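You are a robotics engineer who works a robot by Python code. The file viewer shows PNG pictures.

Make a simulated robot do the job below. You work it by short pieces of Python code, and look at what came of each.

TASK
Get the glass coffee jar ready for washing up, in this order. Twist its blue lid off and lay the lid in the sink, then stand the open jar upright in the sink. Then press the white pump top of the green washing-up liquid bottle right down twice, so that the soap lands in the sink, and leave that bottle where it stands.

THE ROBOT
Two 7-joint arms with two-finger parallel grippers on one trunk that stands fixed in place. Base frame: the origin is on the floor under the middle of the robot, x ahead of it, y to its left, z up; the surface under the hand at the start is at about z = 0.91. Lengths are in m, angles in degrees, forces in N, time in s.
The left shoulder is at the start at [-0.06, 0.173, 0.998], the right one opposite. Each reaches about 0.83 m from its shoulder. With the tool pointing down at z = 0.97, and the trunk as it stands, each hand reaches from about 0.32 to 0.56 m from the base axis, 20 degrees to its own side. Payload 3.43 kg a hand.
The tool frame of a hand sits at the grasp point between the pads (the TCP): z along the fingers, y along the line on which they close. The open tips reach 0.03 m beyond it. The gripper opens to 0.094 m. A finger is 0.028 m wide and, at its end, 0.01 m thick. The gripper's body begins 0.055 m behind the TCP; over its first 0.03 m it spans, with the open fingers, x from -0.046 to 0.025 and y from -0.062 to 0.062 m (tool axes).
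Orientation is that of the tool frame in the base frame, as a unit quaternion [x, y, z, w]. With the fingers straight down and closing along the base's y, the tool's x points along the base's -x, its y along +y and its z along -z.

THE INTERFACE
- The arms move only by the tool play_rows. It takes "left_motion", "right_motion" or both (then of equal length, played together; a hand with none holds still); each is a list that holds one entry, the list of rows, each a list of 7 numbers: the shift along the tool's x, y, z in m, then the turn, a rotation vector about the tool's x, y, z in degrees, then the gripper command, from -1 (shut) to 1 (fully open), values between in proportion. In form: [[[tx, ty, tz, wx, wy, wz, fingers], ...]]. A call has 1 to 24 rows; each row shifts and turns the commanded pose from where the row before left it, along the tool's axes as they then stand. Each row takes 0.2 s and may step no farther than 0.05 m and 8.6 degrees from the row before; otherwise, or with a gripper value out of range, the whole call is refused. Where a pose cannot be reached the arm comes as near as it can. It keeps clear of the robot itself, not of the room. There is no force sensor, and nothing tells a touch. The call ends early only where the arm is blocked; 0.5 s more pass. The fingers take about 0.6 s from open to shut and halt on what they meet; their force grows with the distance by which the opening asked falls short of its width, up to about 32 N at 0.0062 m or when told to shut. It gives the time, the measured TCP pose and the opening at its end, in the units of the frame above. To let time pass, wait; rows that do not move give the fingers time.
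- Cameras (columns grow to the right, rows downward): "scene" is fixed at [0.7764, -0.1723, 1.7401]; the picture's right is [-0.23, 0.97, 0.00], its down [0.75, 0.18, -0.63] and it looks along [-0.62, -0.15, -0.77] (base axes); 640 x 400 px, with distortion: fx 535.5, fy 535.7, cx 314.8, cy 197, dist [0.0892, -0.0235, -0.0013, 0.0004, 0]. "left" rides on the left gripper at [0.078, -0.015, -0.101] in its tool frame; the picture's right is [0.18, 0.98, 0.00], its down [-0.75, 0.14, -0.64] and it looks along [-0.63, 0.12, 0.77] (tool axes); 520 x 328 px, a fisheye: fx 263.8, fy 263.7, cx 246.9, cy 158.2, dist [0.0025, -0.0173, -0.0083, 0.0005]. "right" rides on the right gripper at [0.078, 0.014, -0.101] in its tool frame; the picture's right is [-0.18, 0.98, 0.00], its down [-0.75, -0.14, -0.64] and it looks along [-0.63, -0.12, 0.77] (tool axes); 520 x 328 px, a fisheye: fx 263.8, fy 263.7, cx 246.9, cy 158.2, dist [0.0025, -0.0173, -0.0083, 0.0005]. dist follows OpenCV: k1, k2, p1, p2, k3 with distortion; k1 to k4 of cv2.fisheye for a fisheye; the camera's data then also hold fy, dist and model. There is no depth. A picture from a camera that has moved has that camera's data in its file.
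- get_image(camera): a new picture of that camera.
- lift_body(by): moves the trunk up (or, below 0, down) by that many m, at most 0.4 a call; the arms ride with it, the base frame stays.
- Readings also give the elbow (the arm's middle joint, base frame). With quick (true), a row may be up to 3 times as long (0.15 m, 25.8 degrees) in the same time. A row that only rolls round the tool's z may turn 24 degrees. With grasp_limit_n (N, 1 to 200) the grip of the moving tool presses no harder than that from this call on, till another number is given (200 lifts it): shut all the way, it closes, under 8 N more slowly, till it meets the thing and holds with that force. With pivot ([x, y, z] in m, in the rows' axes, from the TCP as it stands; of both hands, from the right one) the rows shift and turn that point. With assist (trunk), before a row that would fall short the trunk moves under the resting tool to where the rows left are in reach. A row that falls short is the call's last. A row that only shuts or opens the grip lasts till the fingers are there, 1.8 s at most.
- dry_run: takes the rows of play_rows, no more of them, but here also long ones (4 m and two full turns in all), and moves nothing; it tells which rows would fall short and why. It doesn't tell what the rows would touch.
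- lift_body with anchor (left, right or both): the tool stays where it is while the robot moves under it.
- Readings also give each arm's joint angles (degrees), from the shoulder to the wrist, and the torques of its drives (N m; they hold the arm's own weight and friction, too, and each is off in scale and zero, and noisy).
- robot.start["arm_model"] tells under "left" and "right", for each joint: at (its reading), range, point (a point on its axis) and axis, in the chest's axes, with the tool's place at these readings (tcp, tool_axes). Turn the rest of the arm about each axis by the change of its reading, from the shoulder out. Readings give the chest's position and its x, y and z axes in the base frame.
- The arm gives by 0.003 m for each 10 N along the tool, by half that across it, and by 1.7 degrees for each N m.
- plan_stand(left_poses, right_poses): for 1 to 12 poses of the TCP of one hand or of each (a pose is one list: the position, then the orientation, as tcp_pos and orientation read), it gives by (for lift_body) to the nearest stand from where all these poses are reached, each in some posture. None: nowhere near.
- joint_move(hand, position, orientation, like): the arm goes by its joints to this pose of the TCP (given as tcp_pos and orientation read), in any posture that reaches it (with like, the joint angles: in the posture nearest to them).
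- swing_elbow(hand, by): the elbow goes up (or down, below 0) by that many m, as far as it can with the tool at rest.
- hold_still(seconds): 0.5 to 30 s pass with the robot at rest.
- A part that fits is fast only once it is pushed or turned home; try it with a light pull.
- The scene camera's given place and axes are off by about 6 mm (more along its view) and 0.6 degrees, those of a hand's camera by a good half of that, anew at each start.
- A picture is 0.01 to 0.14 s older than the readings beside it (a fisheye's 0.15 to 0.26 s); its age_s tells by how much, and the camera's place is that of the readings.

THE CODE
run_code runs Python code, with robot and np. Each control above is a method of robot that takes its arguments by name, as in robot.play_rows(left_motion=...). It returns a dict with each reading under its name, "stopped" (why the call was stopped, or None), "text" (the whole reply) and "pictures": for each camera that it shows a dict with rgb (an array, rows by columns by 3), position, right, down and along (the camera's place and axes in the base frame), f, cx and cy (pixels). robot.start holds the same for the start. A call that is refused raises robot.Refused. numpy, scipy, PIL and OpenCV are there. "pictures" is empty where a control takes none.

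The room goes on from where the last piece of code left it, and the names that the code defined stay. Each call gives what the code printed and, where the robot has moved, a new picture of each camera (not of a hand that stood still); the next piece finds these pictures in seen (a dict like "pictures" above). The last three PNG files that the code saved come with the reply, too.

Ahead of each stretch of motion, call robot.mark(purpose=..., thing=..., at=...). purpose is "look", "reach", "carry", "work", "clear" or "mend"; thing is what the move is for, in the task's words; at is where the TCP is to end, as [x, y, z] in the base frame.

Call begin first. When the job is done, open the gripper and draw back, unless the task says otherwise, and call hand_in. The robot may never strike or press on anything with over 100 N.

Request:
begin()

```text
The code runs in /workdir/runs/start0.
t: 0.0
left_tcp_pos: [0.2978, -0.009, 1.185]
left_orientation: [0.0, 1.0, -0.001, 0.0]
left_finger_gap: 0.094
left_joint angles: [-62.3, 21.0, -22.5, 65.4, -13.1, 101.4, 37.3]
left_joint torques: [-3.4, -7.65, 1.29, -5.82, 0.01, -0.01, -0.01]
left_elbow: [0.0654, 0.1572, 1.2948]
right_tcp_pos: [0.2565, -0.3435, 1.1834]
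right_orientation: [0.0, 1.0, 0.0, 0.0]
right_finger_gap: 0.0938
right_joint angles: [50.5, -10.5, 36.7, 76.5, -11.0, 98.6, -18.0]
right_joint torques: [-2.25, -11.64, 2.18, -5.78, 0.11, 0.05, -0.02]
right_elbow: [-0.0176, -0.2486, 1.3107]
trunk travel left (down, up): [-0.275, 0.06]
chest position: [-0.0904, 0.0001, 1.0014]
chest axes: [[0.9891, 0.0004, -0.1472], [-0.0004, 1.0, 0.0], [0.1472, 0.0001, 0.9891]]
at 0 s; pictures: scene, right, left
```

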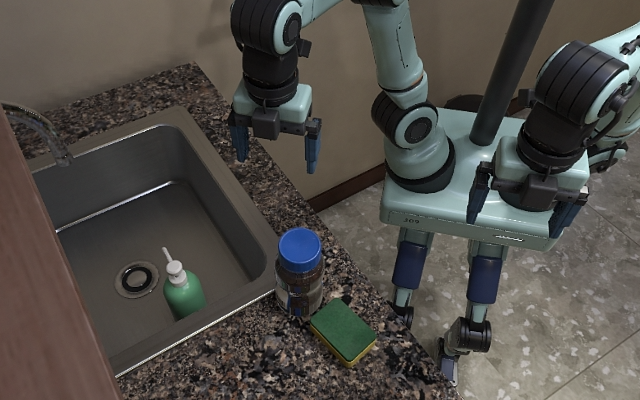

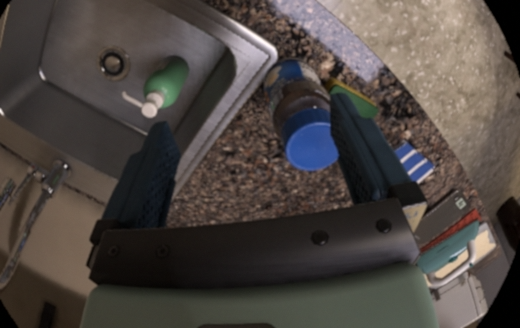

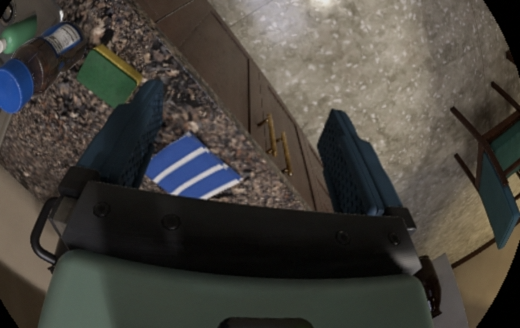

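```python
import json, cv2
from PIL import Image
s=robot.start
print(s.keys())
for k,v in s.items():
    if k not in('pictures',): print(k, v)
for c,p in s['pictures'].items():
    print(c,{k:v for k,v in p.items() if k!='rgb'})
    Image.fromarray(p['rgb']).resize((p['rgb'].shape[1]*3,p['rgb'].shape[0]*3),Image.LANCZOS).save(f'{c}0.png')
```

```text
dict_keys(['stopped', 'text', 't', 'left_tcp_pos', 'left_orientation', 'left_finger_gap', 'left_joint angles', 'left_joint torques', 'left_elbow', 'right_tcp_pos', 'right_orientation', 'right_finger_gap', 'right_joint angles', 'right_joint torques', 'right_elbow', 'trunk travel left (down, up)', 'chest position', 'chest axes', 'pictures', 'arm_model'])
stopped None
text t: 0.0
left_tcp_pos: [0.2978, -0.009, 1.185]
left_orientation: [0.0, 1.0, -0.001, 0.0]
left_finger_gap: 0.094
left_joint angles: [-62.3, 21.0, -22.5, 65.4, -13.1, 101.4, 37.3]
left_joint torques: [-3.4, -7.65, 1.29, -5.82, 0.01, -0.01, -0.01]
left_elbow: [0.0654, 0.1572, 1.2948]
right_tcp_pos: [0.2565, -0.3435, 1.1834]
right_orientation: [0.0, 1.0, 0.0, 0.0]
right_finger_gap: 0.0938
right_joint angles: [50.5, -10.5, 36.7, 76.5, -11.0, 98.6, -18.0]
right_joint torques: [-2.25, -11.64, 2.18, -5.78, 0.11, 0.05, -0.02]
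right_elbow: [-0.0176, -0.2486, 1.3107]
trunk travel left (down, up): [-0.275, 0.06]
chest position: [-0.0904, 0.0001, 1.0014]
chest axes: [[0.9891, 0.0004, -0.1472], [-0.0004, 1.0, 0.0], [0.1472, 0.0001, 0.9891]]
t 0.0
left_tcp_pos [0.2978, -0.009, 1.185]
left_orientation [0.0, 1.0, -0.001, 0.0]
left_finger_gap 0.094
left_joint angles [-62.3, 21.0, -22.5, 65.4, -13.1, 101.4, 37.3]
left_joint torques [-3.4, -7.65, 1.29, -5.82, 0.01, -0.01, -0.01]
left_elbow [0.0654, 0.1572, 1.2948]
right_tcp_pos [0.2565, -0.3435, 1.1834]
right_orientation [0.0, 1.0, 0.0, 0.0]
right_finger_gap 0.0938
right_joint angles [50.5, -10.5, 36.7, 76.5, -11.0, 98.6, -18.0]
right_joint torques [-2.25, -11.64, 2.18, -5.78, 0.11, 0.05, -0.02]
right_elbow [-0.0176, -0.2486, 1.3107]
trunk travel left (down, up) [-0.275, 0.06]
chest position [-0.0904, 0.0001, 1.0014]
chest axes [[0.9891, 0.0004, -0.1472], [-0.0004, 1.0, 0.0], [0.1472, 0.0001, 0.9891]]
arm_model {'left': {'at': [-62.26, 20.97, -22.47, 65.44, -13.07, 101.37, 37.33], 'range': [[-129.0, 129.0], [-84.0, 118.0], [-147.0, 147.0], [2.0, 147.0], [-164.0, 164.0], [-115.0, 115.0], [-172.0, 172.0]], 'point': [[0.03, 0.1192, -0.1485], [0.03, 0.1734, 0.0], [0.0461, 0.1756, 0.0953], [0.1099, 0.1572, 0.3139], [0.1751, 0.1111, 0.3769], [0.3253, -0.0091, 0.4396], [0.3356, -0.0091, 0.3703]], 'axis': [[0.0, 0.3429, 0.9394], [0.8851, 0.4372, -0.1596], [-0.1665, -0.0227, -0.9858], [0.6518, 0.7476, -0.1273], [-0.7422, 0.5943, -0.3099], [0.5996, 0.7953, 0.0891], [-0.1472, 0.0001, 0.9891]], 'slides': [False, False, False, False, False, False, False], 'tcp': [0.3555, -0.0092, 0.2368], 'tool_axes': [[-0.9891, -0.0002, -0.1472], [-0.0002, 1.0, -0.0002], [0.1472, -0.0001, -0.9891]]}, 'right': {'at': [50.52, -10.53, 36.73, 76.46, -11.03, 98.55, -17.98], 'range': [[-129.0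, 129.0], [-84.0, 118.0], [-147.0, 147.0], [2.0, 147.0], [-164.0, 164.0], [-115.0, 115.0], [-172.0, 172.0]], 'point': [[0.03, -0.1192, -0.1485], [0.03, -0.1734, 0.0], [0.0188, -0.1932, 0.094], [0.0267, -0.2488, 0.3155], [0.1012, -0.2827, 0.3757], [0.2851, -0.3444, 0.4334], [0.2954, -0.3444, 0.3642]], 'axis': [[0.0, 0.3429, -0.9394], [0.7718, 0.5973, 0.218], [-0.1162, -0.2047, 0.9719], [0.2447, 0.9425, 0.2277], [0.9087, -0.3048, 0.2854], [0.3049, 0.9513, 0.0454], [0.147, 0.0, -0.9891]], 'slides': [False, False, False, False, False, False, False], 'tcp': [0.3153, -0.3444, 0.2307], 'tool_axes': [[-0.9891, -0.0004, -0.147], [-0.0004, 1.0, 0.0], [0.147, 0.0, -0.9891]]}}
scene {'position': array([ 0.7764, -0.1723,  1.7401]), 'right': array([-0.2288,  0.9735,  0.    ]), 'down': array([ 0.7528,  0.1769, -0.634 ]), 'along': array([-0.6172, -0.1451, -0.7733]), 'f': 535.5, 'cx': 314.8, 'cy': 197.0, 'fy': 535.7, 'dist': array([ 0.0892, -0.0235, -0.0013,  0.0004,  0.    ]), 'model': 'radial', 'age_s': 0.08}
right {'position': array([ 0.1807, -0.3296,  1.2837]), 'right': array([ 1.839e-01,  9.830e-01, -6.000e-04]), 'down': array([ 0.7526, -0.1403,  0.6433]), 'along': array([ 0.6323, -0.1187, -0.7656]), 'f': 263.8, 'cx': 246.9, 'cy': 158.2, 'fy': 263.7, 'dist': array([ 0.0025, -0.0173, -0.0083,  0.0005]), 'model': 'fisheye', 'age_s': 0.204}
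left {'position': array([ 0.2179, -0.0234,  1.2849]), 'right': array([-0.1841,  0.9829, -0.0016]), 'down': array([0.7536, 0.1422, 0.6418]), 'along': array([ 0.6311,  0.1169, -0.7669]), 'f': 263.8, 'cx': 246.9, 'cy': 158.2, 'fy': 263.7, 'dist': array([ 0.0025, -0.0173, -0.0083,  0.0005]), 'model': 'fisheye', 'age_s': 0.167}
at 0 s; pictures: scene0.png, right0.png, left0.png
```

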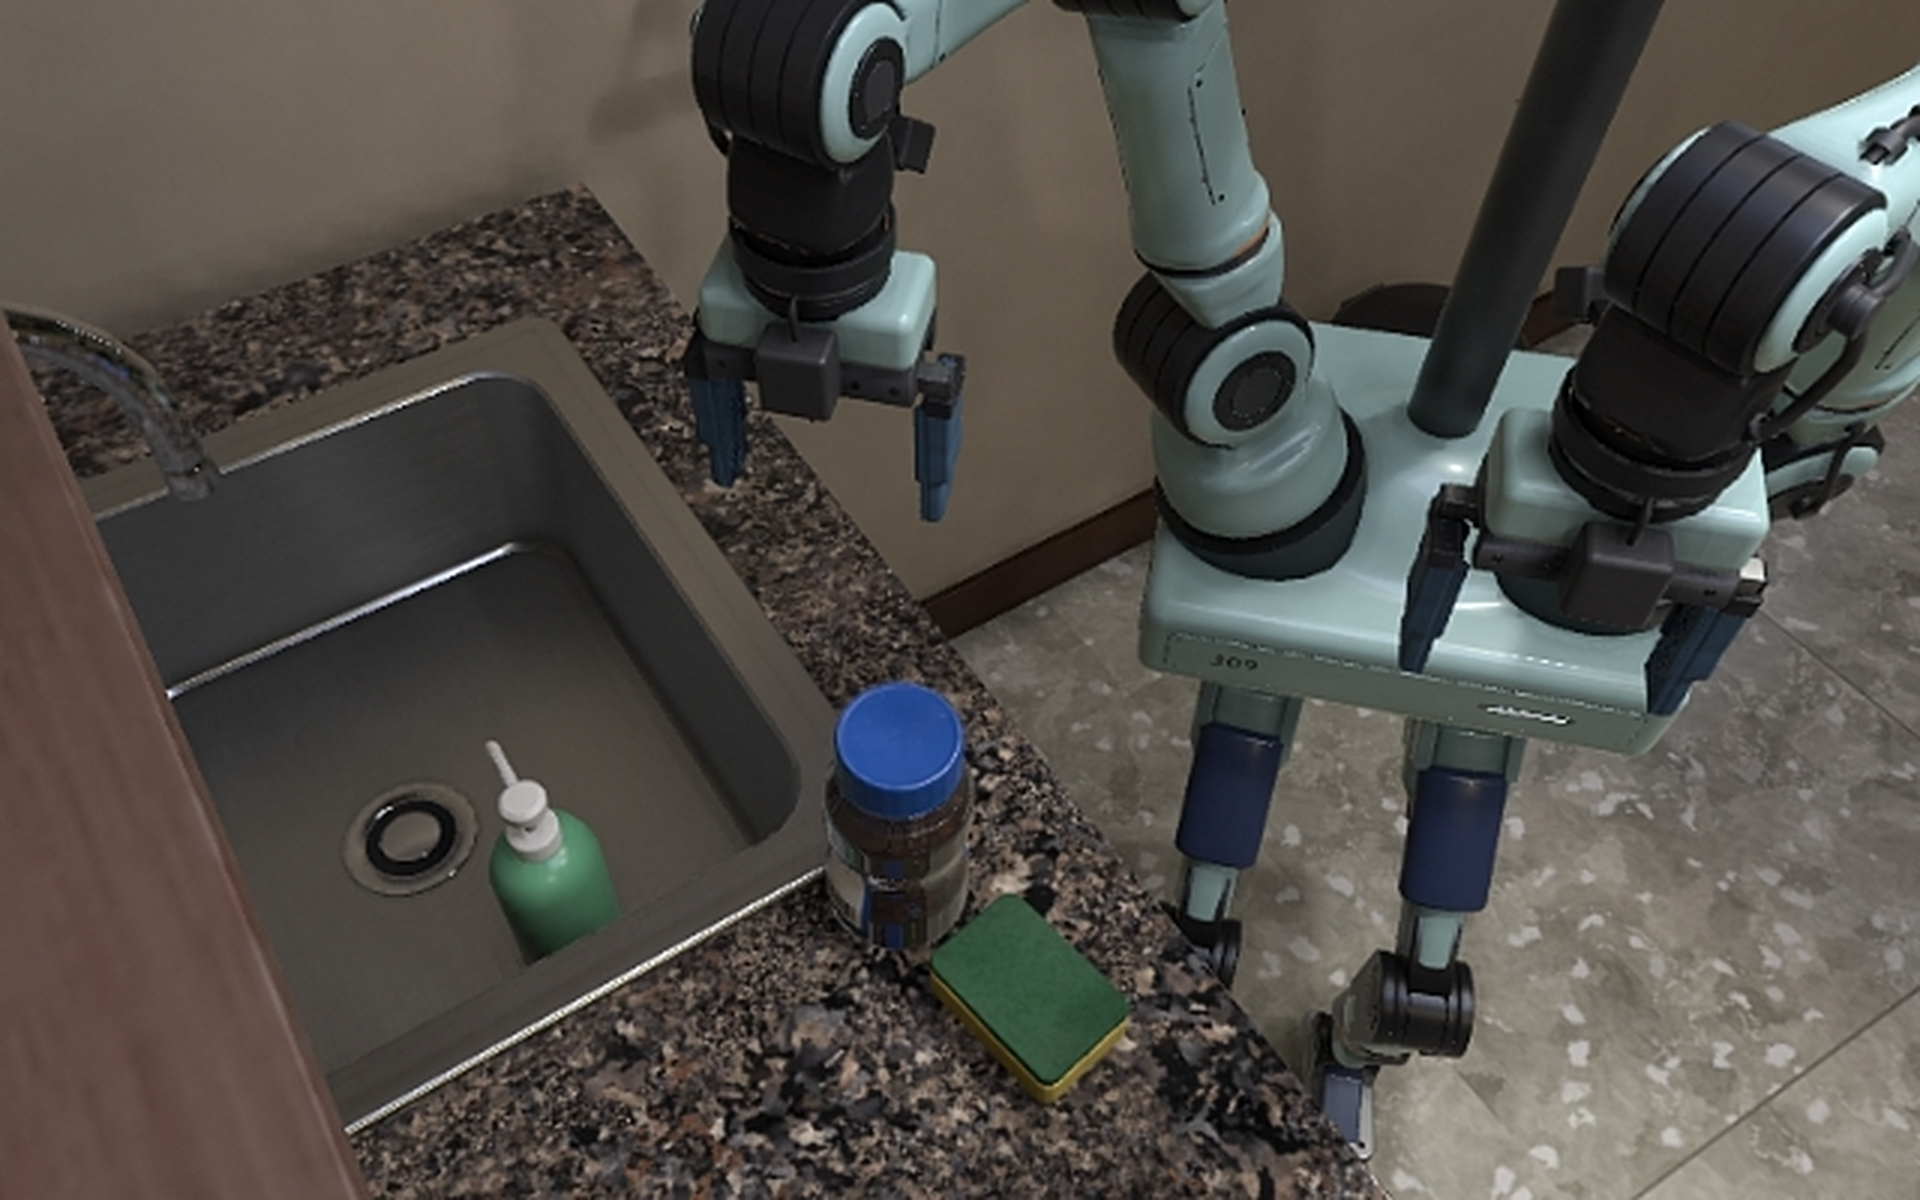

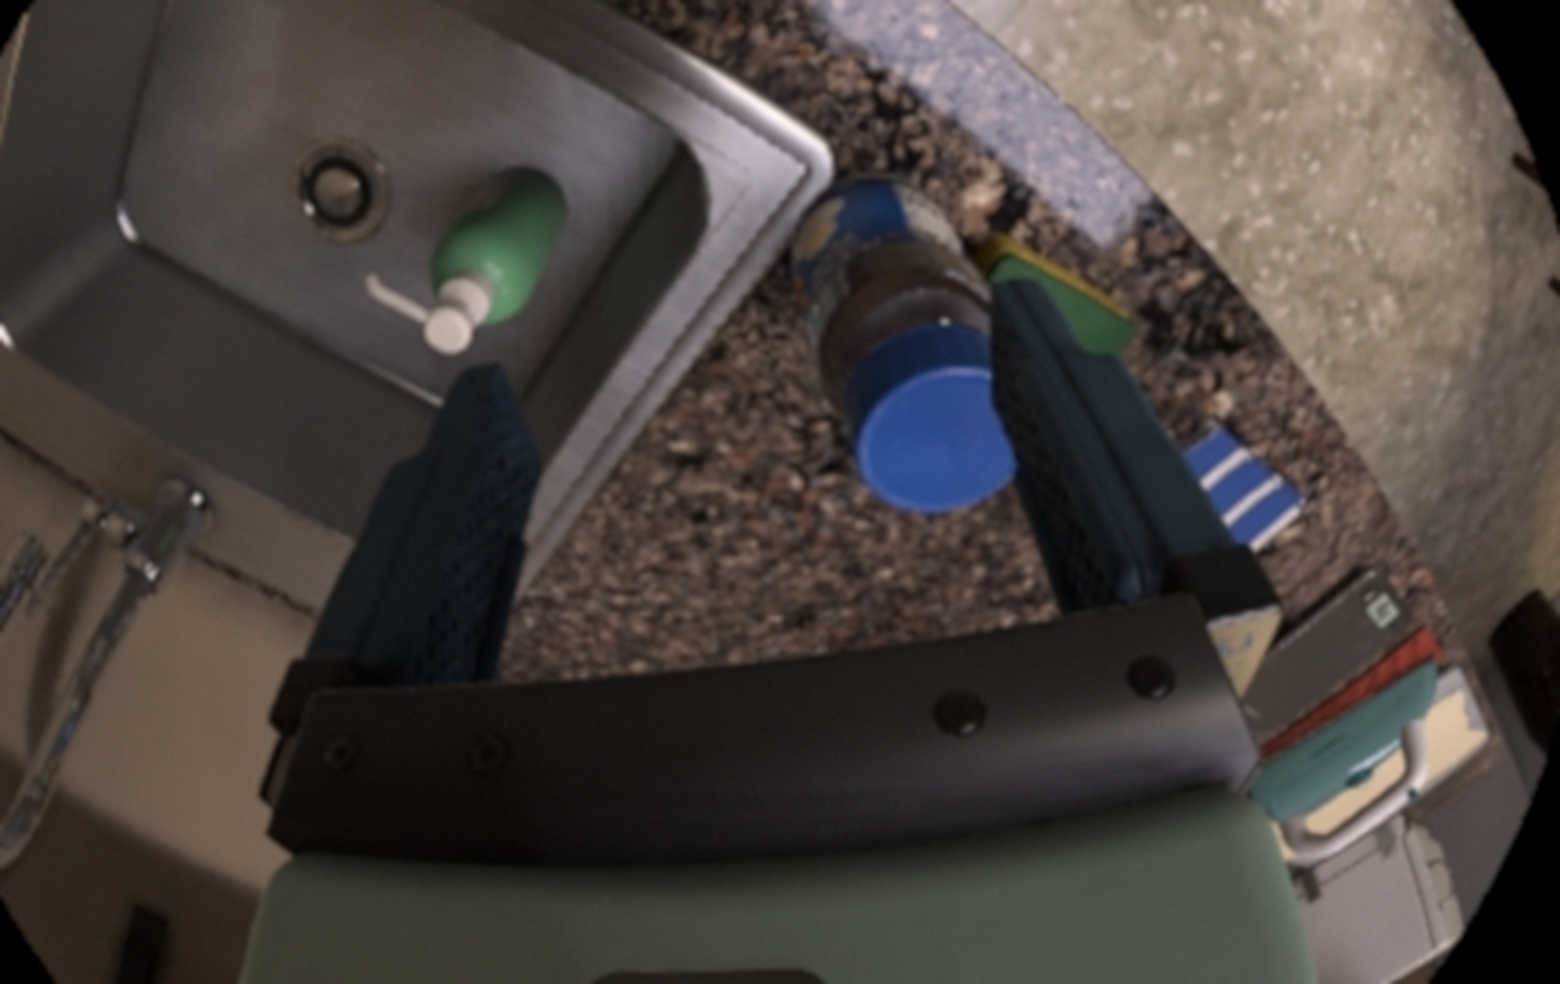

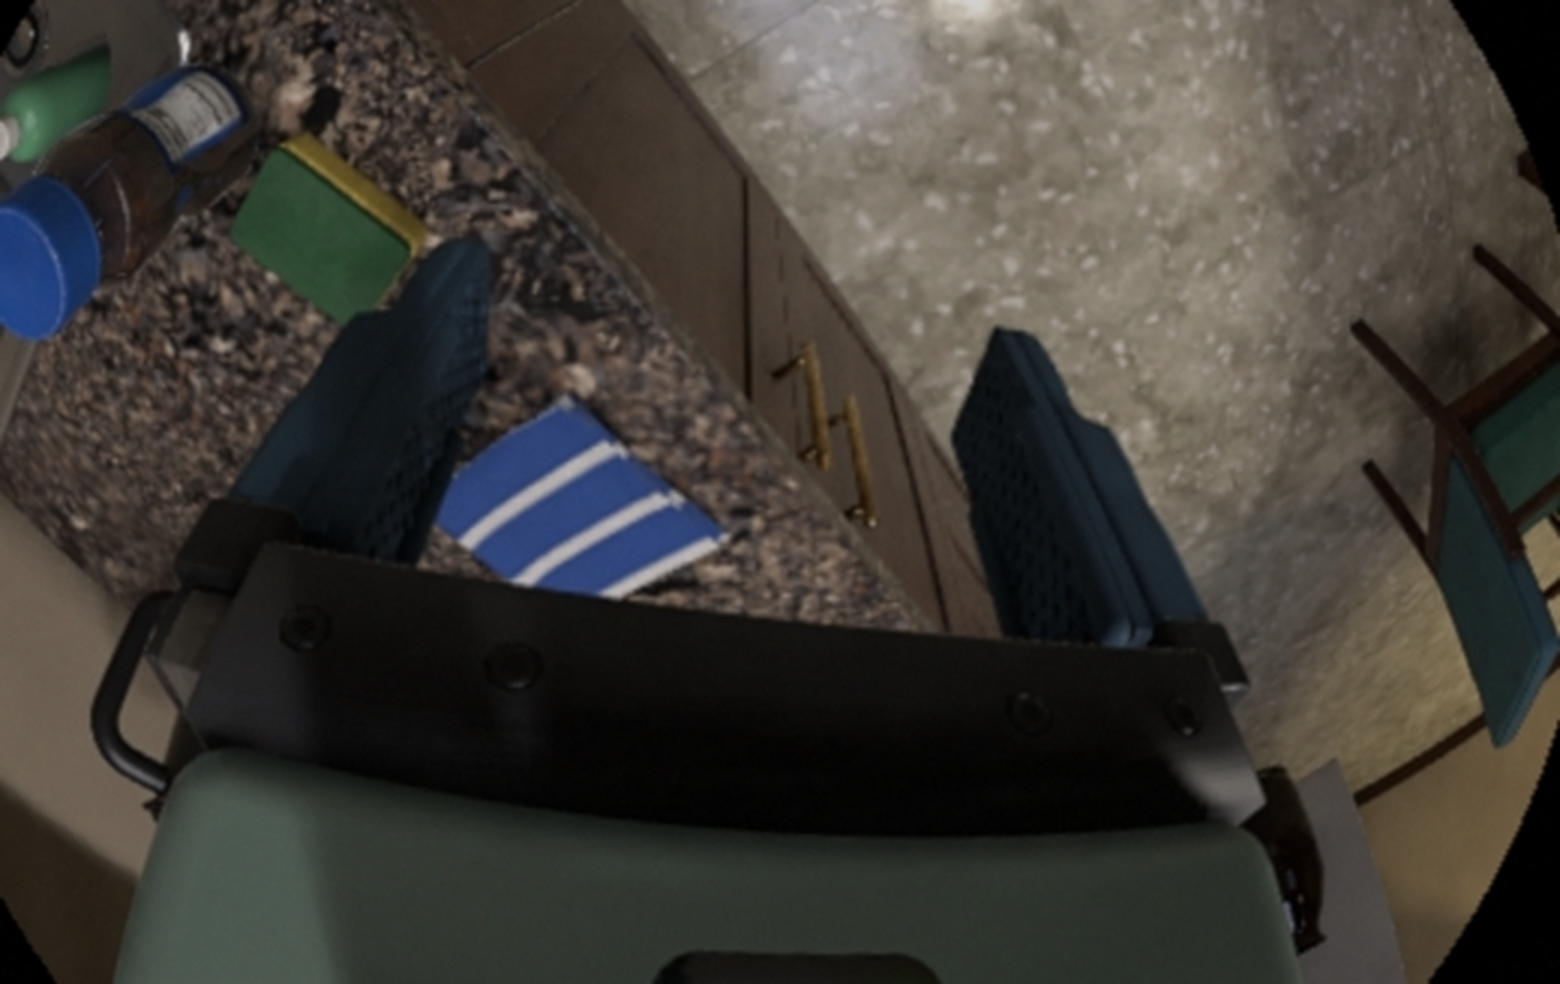

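```python
from scipy.spatial.transform import Rotation as Rot
from scipy.optimize import least_squares
def K(p): return np.array([[p['f'],0,p['cx']],[0,p['fy'],p['cy']],[0,0,1.]])
def Rc(p): return np.array([p['right'],p['down'],p['along']]).T
def ray(p,u,v):
    pt=np.array([[[u,v]]],float)
    if p['model']=='fisheye':
        x=(u-p['cx'])/p['f']; y=(v-p['cy'])/p['fy']; td=np.hypot(x,y); k=p['dist']; t=td
        for i in range(30):
            f=t*(1+k[0]*t**2+k[1]*t**4+k[2]*t**6+k[3]*t**8)-td
            df=1+3*k[0]*t**2+5*k[1]*t**4+7*k[2]*t**6+9*k[3]*t**8
            t-=f/df
        d=np.array([np.sin(t)*x/max(td,1e-9),np.sin(t)*y/max(td,1e-9),np.cos(t)])
    else:
        n=cv2.undistortPoints(pt,K(p),np.array(p['dist']))[0,0]; d=np.array([n[0],n[1],1.])
    d=Rc(p)@d
    return np.array(p['position']),d/np.linalg.norm(d)
def proj(p,X):
    X=np.atleast_2d(np.array(X,float)); c=(X-p['position'])@Rc(p)
    if p['model']=='fisheye':
        r=np.hypot(c[:,0],c[:,1]); t=np.arctan2(r,c[:,2]); k=p['dist']
        td=t*(1+k[0]*t**2+k[1]*t**4+k[2]*t**6+k[3]*t**8)
        return np.c_[p['cx']+p['f']*td*c[:,0]/r, p['cy']+p['fy']*td*c[:,1]/r]
    return cv2.projectPoints(c,np.zeros(3),np.zeros(3),K(p),np.array(p['dist']))[0][:,0]
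def onz(p,u,v,z):
    o,d=ray(p,u,v); return o+d*(z-o[2])/d[2]
def tri(*obs):
    A=np.zeros((3,3));b=np.zeros(3);L=[]
    for p,u,v in obs:
        o,d=ray(p,u,v);M=np.eye(3)-np.outer(d,d);A+=M;b+=M@o;L.append((o,M))
    X=np.linalg.solve(A,b)
    return X.round(4),[round(float(np.linalg.norm(M@(X-o))),4) for o,M in L]
def crop(p,box,sc,name,pts=None,grid=True):
    from PIL import ImageDraw
    x0,y0,x1,y1=box
    im=Image.fromarray(p['rgb'][y0:y1,x0:x1]).resize(((x1-x0)*sc,(y1-y0)*sc),Image.BICUBIC)
    d=ImageDraw.Draw(im)
    if grid:
        for x in range((x0//10+1)*10,x1,10):
            d.line([((x-x0+.5)*sc,0),((x-x0+.5)*sc,8)],fill='yellow'); d.text(((x-x0+.5)*sc-8,10),str(x),fill='yellow')
        for y in range((y0//10+1)*10,y1,10):
            d.line([(0,(y-y0+.5)*sc),(8,(y-y0+.5)*sc)],fill='yellow'); d.text((10,(y-y0+.5)*sc-5),str(y),fill='yellow')
    if pts is not None:
        for u,v in pts:
            a,b=(u-x0+.5)*sc,(v-y0+.5)*sc
            d.ellipse([a-1.5,b-1.5,a+1.5,b+1.5],fill='red')
    im.save(name)
P0=s['pictures'];S,R,L=P0['scene'],P0['right'],P0['left']
f=lambda x:(x+.5)/3-1+0.333  # 3x image to pixel
def q(p,u,v): return (p,u/3-0.33,v/3-0.33)
print('lid',tri(q(S,899,737),q(R,940,440)))
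print('pump',tri(q(S,522,802),q(R,448,330)))
print('nozzle',tri(q(S,492,746),q(R,372,281)))
print('drain',tri(q(S,410,838),q(R,340,191)))
print('sponge c',tri(q(S,1010,897),q(R,1003,255),q(L,283,148)))
print('sponge c2',tri(q(S,1128,1012),q(L,413,252)))
print('sponge c3',tri(q(S,930,962),q(L,230,240)))
print('tap',tri(q(S,195,485),q(R,10,850)))
crop(S,(255,215,385,375),8,'a.png'); crop(R,(250,45,390,185),8,'b.png'); crop(L,(0,10,150,130),8,'c.png')
```

```text
lid (array([ 0.3454, -0.2956,  1.0811]), [0.0016, 0.0016])
pump (array([ 0.344 , -0.5233,  0.9323]), [0.0044, 0.0044])
nozzle (array([ 0.3077, -0.5593,  0.9251]), [0.0046, 0.0046])
drain (array([ 0.2903, -0.6675,  0.7472]), [0.0059, 0.0059])
sponge c (array([ 0.344, -0.234,  0.94 ]), [0.0034, 0.0059, 0.0063])
sponge c2 (array([ 0.3926, -0.1613,  0.9338]), [0.0019, 0.0019])
sponge c3 (array([ 0.3915, -0.2705,  0.9391]), [0.0012, 0.0012])
tap (array([ 0.3531, -0.6217,  1.227 ]), [0.0267, 0.0267])
at 0 s; pictures: a.png, b.png, c.png
```

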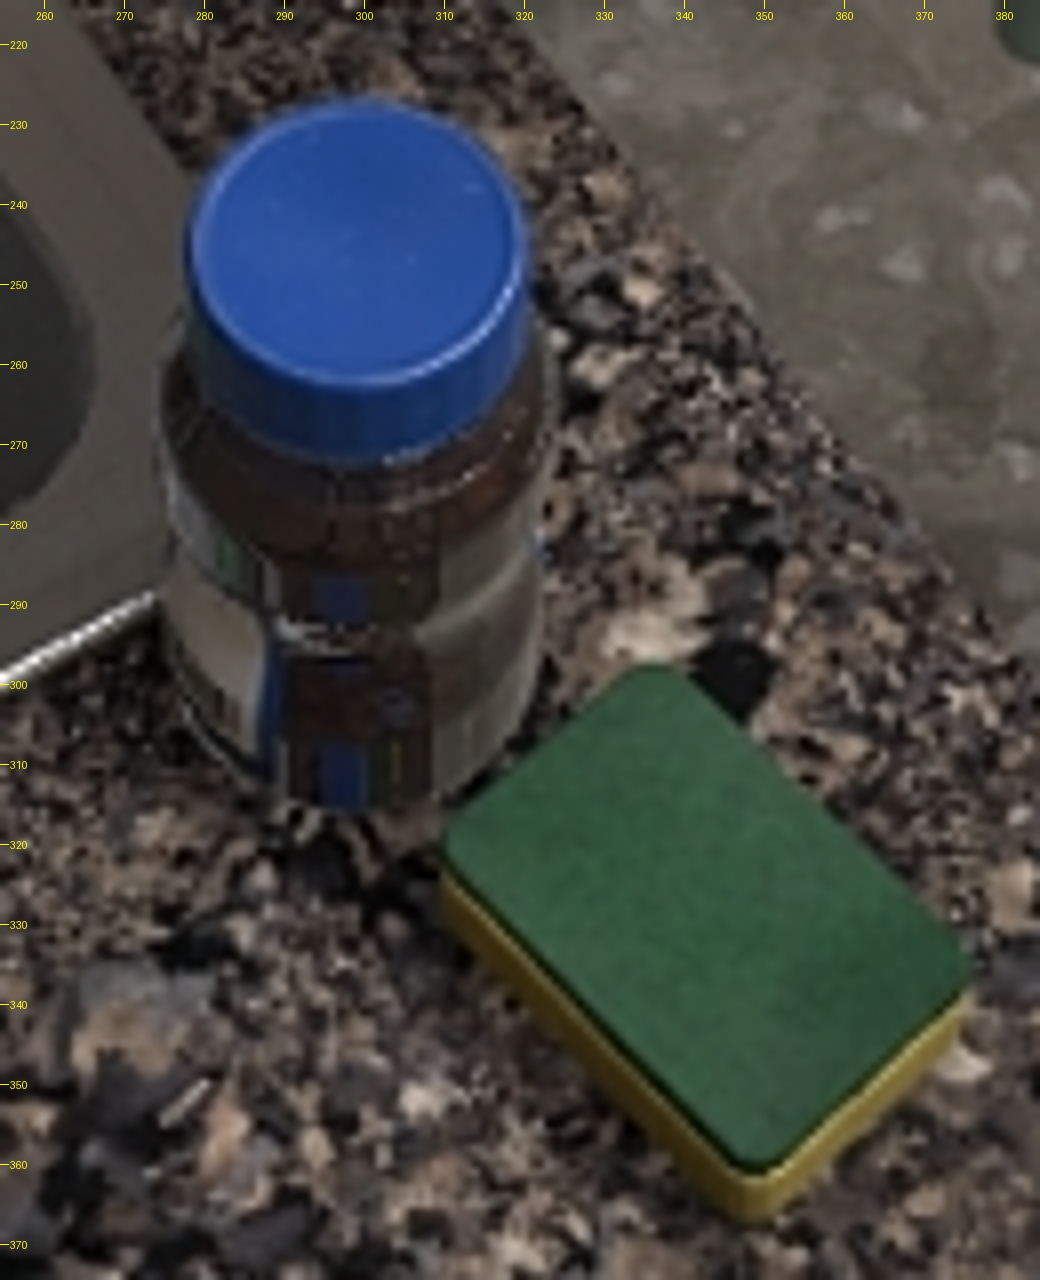

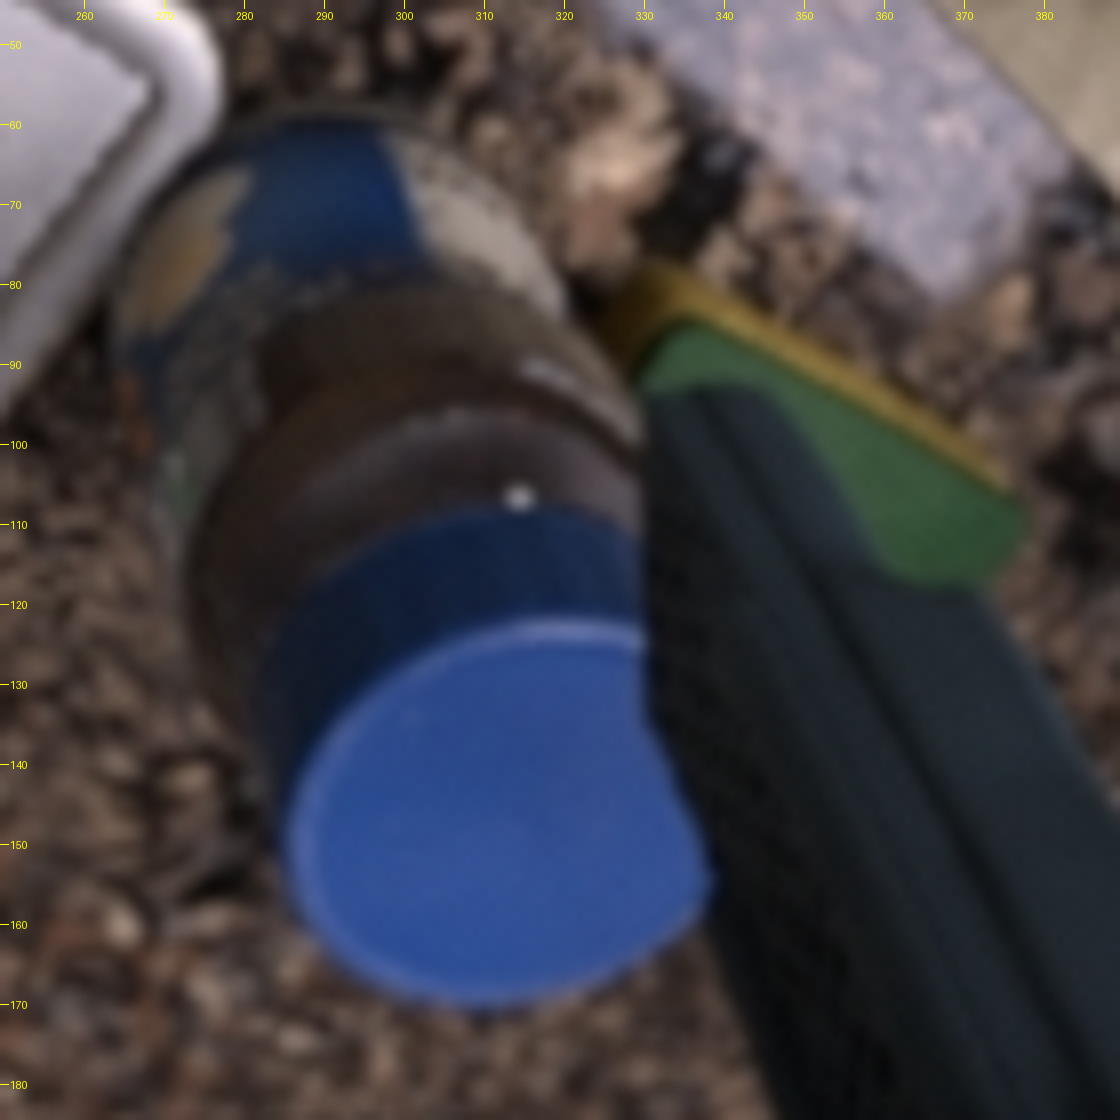

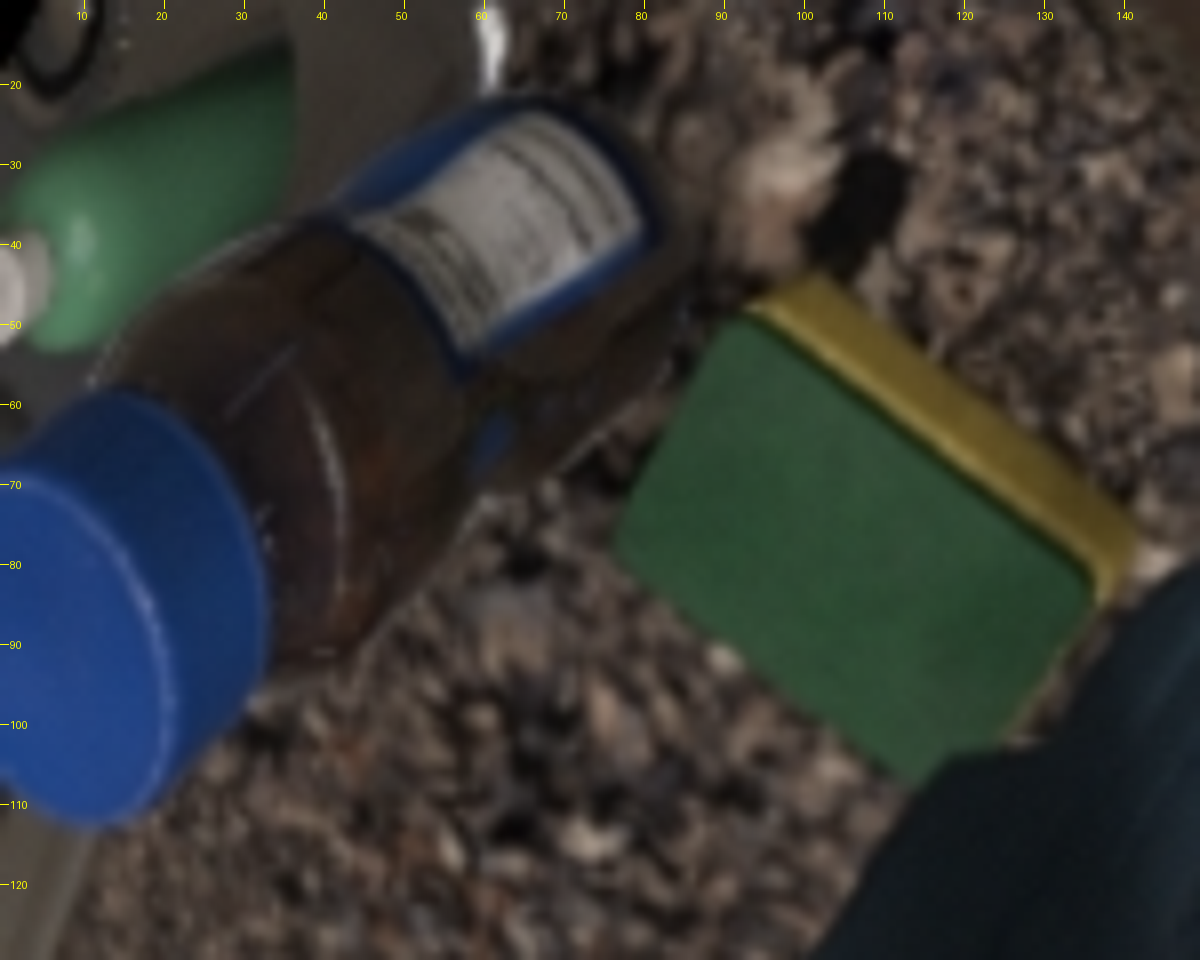

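```python
from PIL import ImageDraw
def topdown(p,z,name=None,xr=(0.0,0.75),yr=(-1.0,0.1),res=0.001,marks=None):
    xs=np.arange(xr[1],xr[0],-res); ys=np.arange(yr[1],yr[0],-res)
    X,Y=np.meshgrid(xs,ys,indexing='ij')
    P=np.c_[X.ravel(),Y.ravel(),np.full(X.size,z)]
    uv=proj(p,P).astype(np.float32).reshape(X.shape+(2,))
    img=cv2.remap(p['rgb'],uv[...,0],uv[...,1],cv2.INTER_CUBIC)
    if name:
        im=Image.fromarray(np.clip(img*1.4,0,255).astype(np.uint8)); d=ImageDraw.Draw(im)
        for x in np.arange(np.ceil(xr[0]*10)/10,xr[1],0.1):
            r=(xr[1]-x)/res; d.line([(0,r),(im.width,r)],fill=(255,255,0),width=1); d.text((2,r),f'x{x:.1f}',fill='white')
        for y in np.arange(np.ceil(yr[0]*10)/10,yr[1],0.1):
            c=(yr[1]-y)/res; d.line([(c,0),(c,im.height)],fill=(255,255,0),width=1); d.text((c+2,2),f'y{y:.1f}',fill='white')
        if marks is not None:
            for (x,y,r) in marks:
                a,b=(yr[1]-y)/res,(xr[1]-x)/res; d.ellipse([a-r/res,b-r/res,a+r/res,b+r/res],outline='red')
        im.save(name)
    return img
topdown(S,0.91,'a.png');topdown(R,0.91,'b.png');topdown(L,0.91,'c.png');
```

```text
at 0 s; pictures: a.png, b.png, c.png
```

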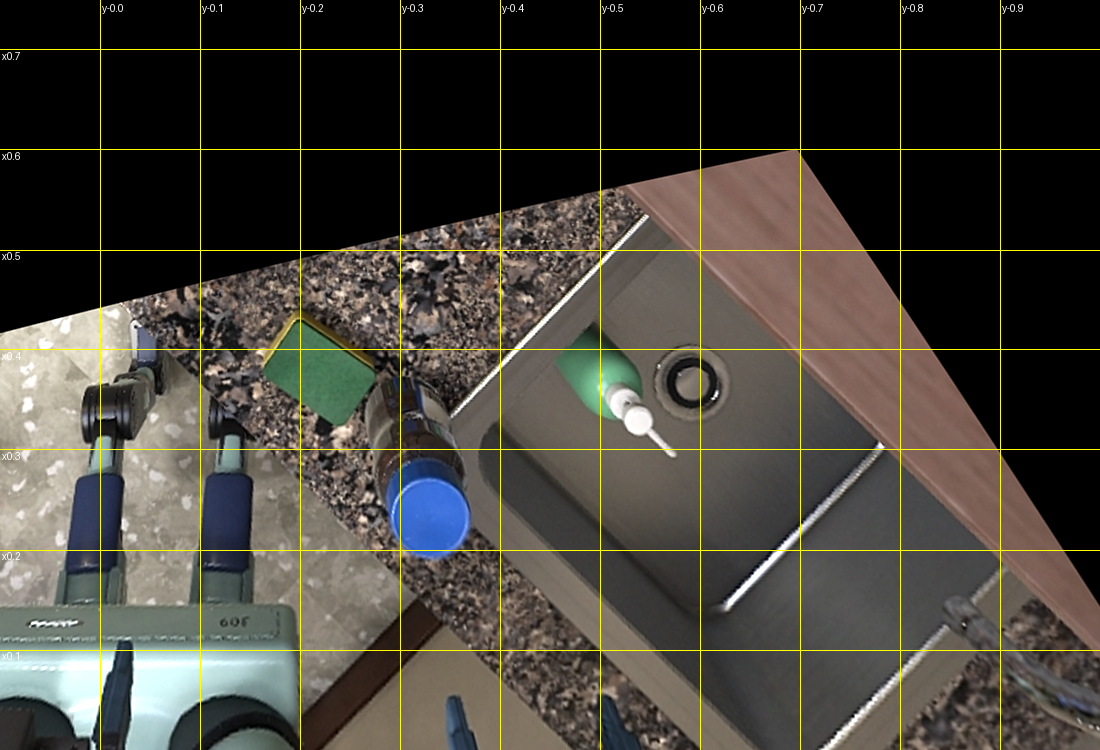

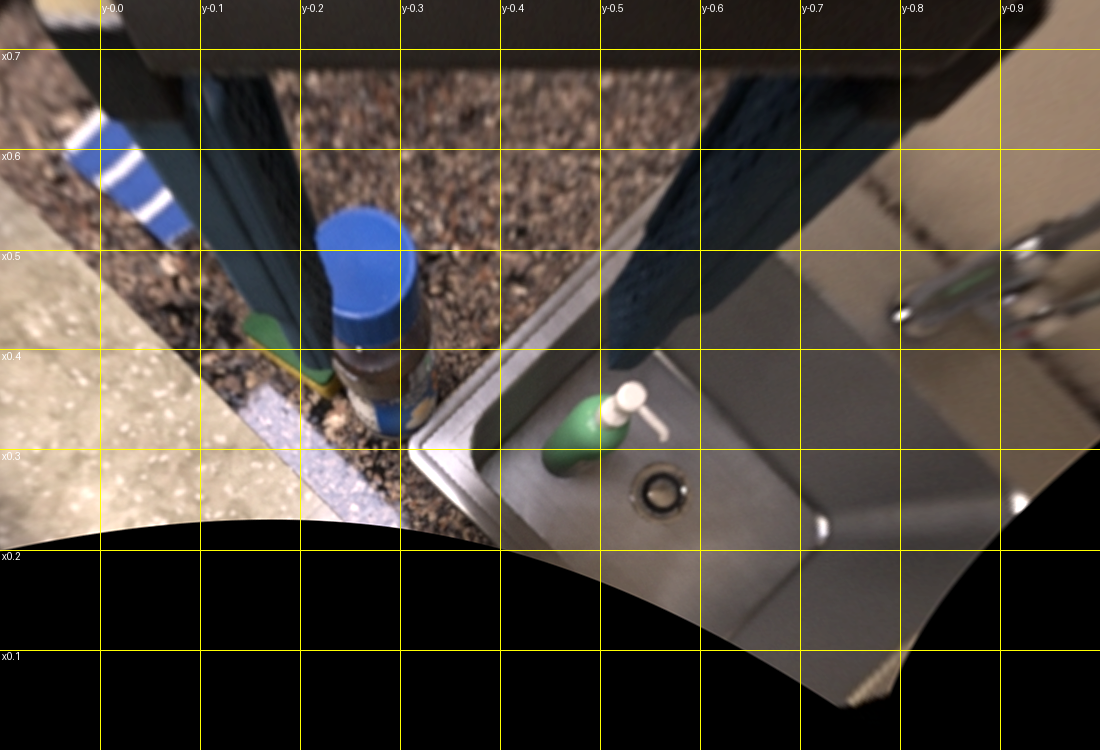

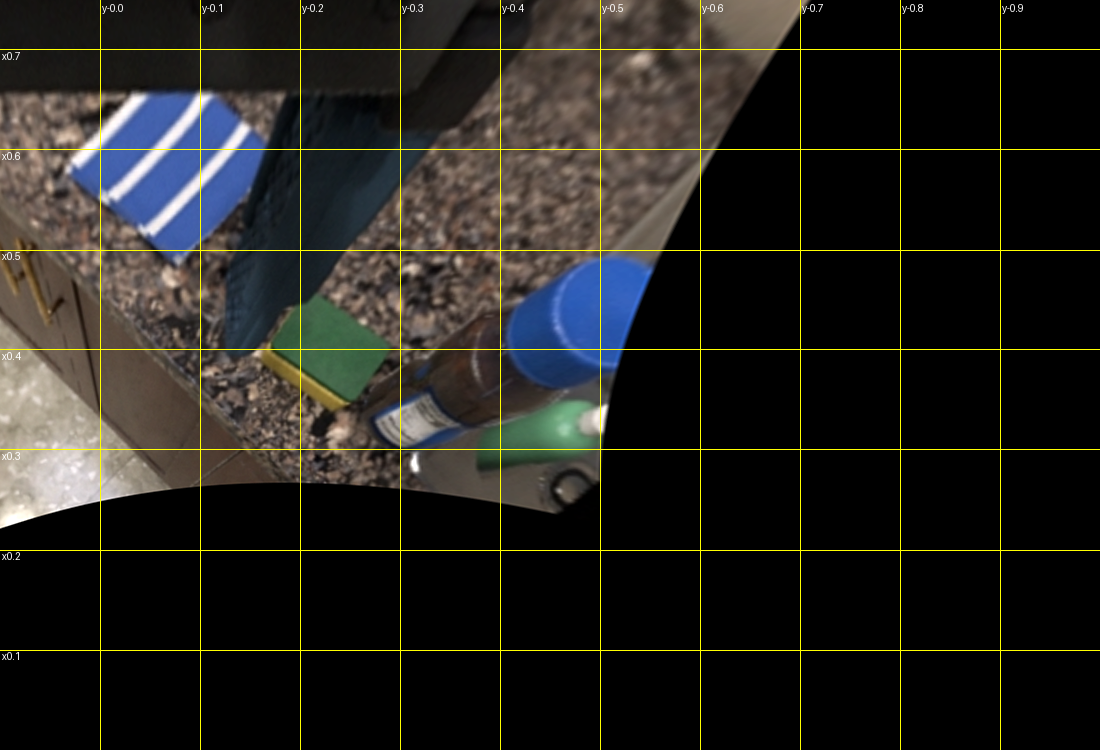

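```python
obsS=[(278.6,244),(281.5,236),(288,230),(299,227.2),(310,230),(317.5,237),(319.7,245),(317,252.5),(310,259.3),(299,262.3),(289,260),(281.5,253.3)]
obsR=[(329,124),(319,123),(310,124.7),(300,129.5),(292,137.5),(287.3,148),(288,156),(294,164),(302,168.5),(310,169.5),(320,167.5),(330,163)]
obsL=[(0,69.5),(8,72),(14,78),(18,85),(20.5,95),(20.3,103),(17,109.5),(11,112),(4,110)]
def fitcirc(obs,x0):
    def res(x):
        r=[]
        for p,pts in obs:
            for u,v in pts:
                X=onz(p,u,v,x[2]); r.append(np.hypot(X[0]-x[0],X[1]-x[1])-x[3])
        return np.array(r)
    o=least_squares(res,x0); return o.x.round(4),np.abs(o.fun).mean().round(5)
for ob in ([(S,obsS),(R,obsR),(L,obsL)],[(S,obsS),(R,obsR)],[(R,obsR),(L,obsL)],[(S,obsS),(L,obsL)]):
    print(fitcirc(ob,[.345,-.296,1.08,.031]))
def circ(c,r,z,n=48):
    a=np.linspace(0,2*np.pi,n,endpoint=False); return np.c_[c[0]+r*np.cos(a),c[1]+r*np.sin(a),np.full(n,z)]
c=(0.345,-0.296)
M=np.vstack([circ(c,.031,1.081),circ(c,.032,1.058),circ(c,.039,1.02),circ(c,.039,0.912)])
crop(S,(255,215,385,375),8,'a.png',proj(S,M)); crop(R,(250,45,390,185),8,'b.png',proj(R,M)); crop(L,(0,10,150,130),8,'c.png',proj(L,M))
print(proj(S,R['position']),proj(S,L['position']))
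for h in('left','right'):
    t=np.array(s[h+'_tcp_pos']); print(h,proj(S,[t+[0,.052,-.03],t+[0,-.052,-.03]]))
```

```text
(array([ 0.3439, -0.2935,  1.0797,  0.0302]), np.float64(0.0037))
(array([ 0.3453, -0.2951,  1.0838,  0.0291]), np.float64(0.00199))
(array([ 0.3445, -0.2897,  1.0798,  0.0296]), np.float64(0.00334))
(array([ 0.3406, -0.2983,  1.0748,  0.0313]), np.float64(0.00098))
[[302.61137802  61.43161165]] [[534.77846101 111.76046239]]
left [[557.42350943 233.93243922]
 [475.53293087 219.33666333]]
right [[316.77046231 169.59029743]
 [249.42845958 157.81378711]]
at 0 s; pictures: a.png, b.png, c.png
```

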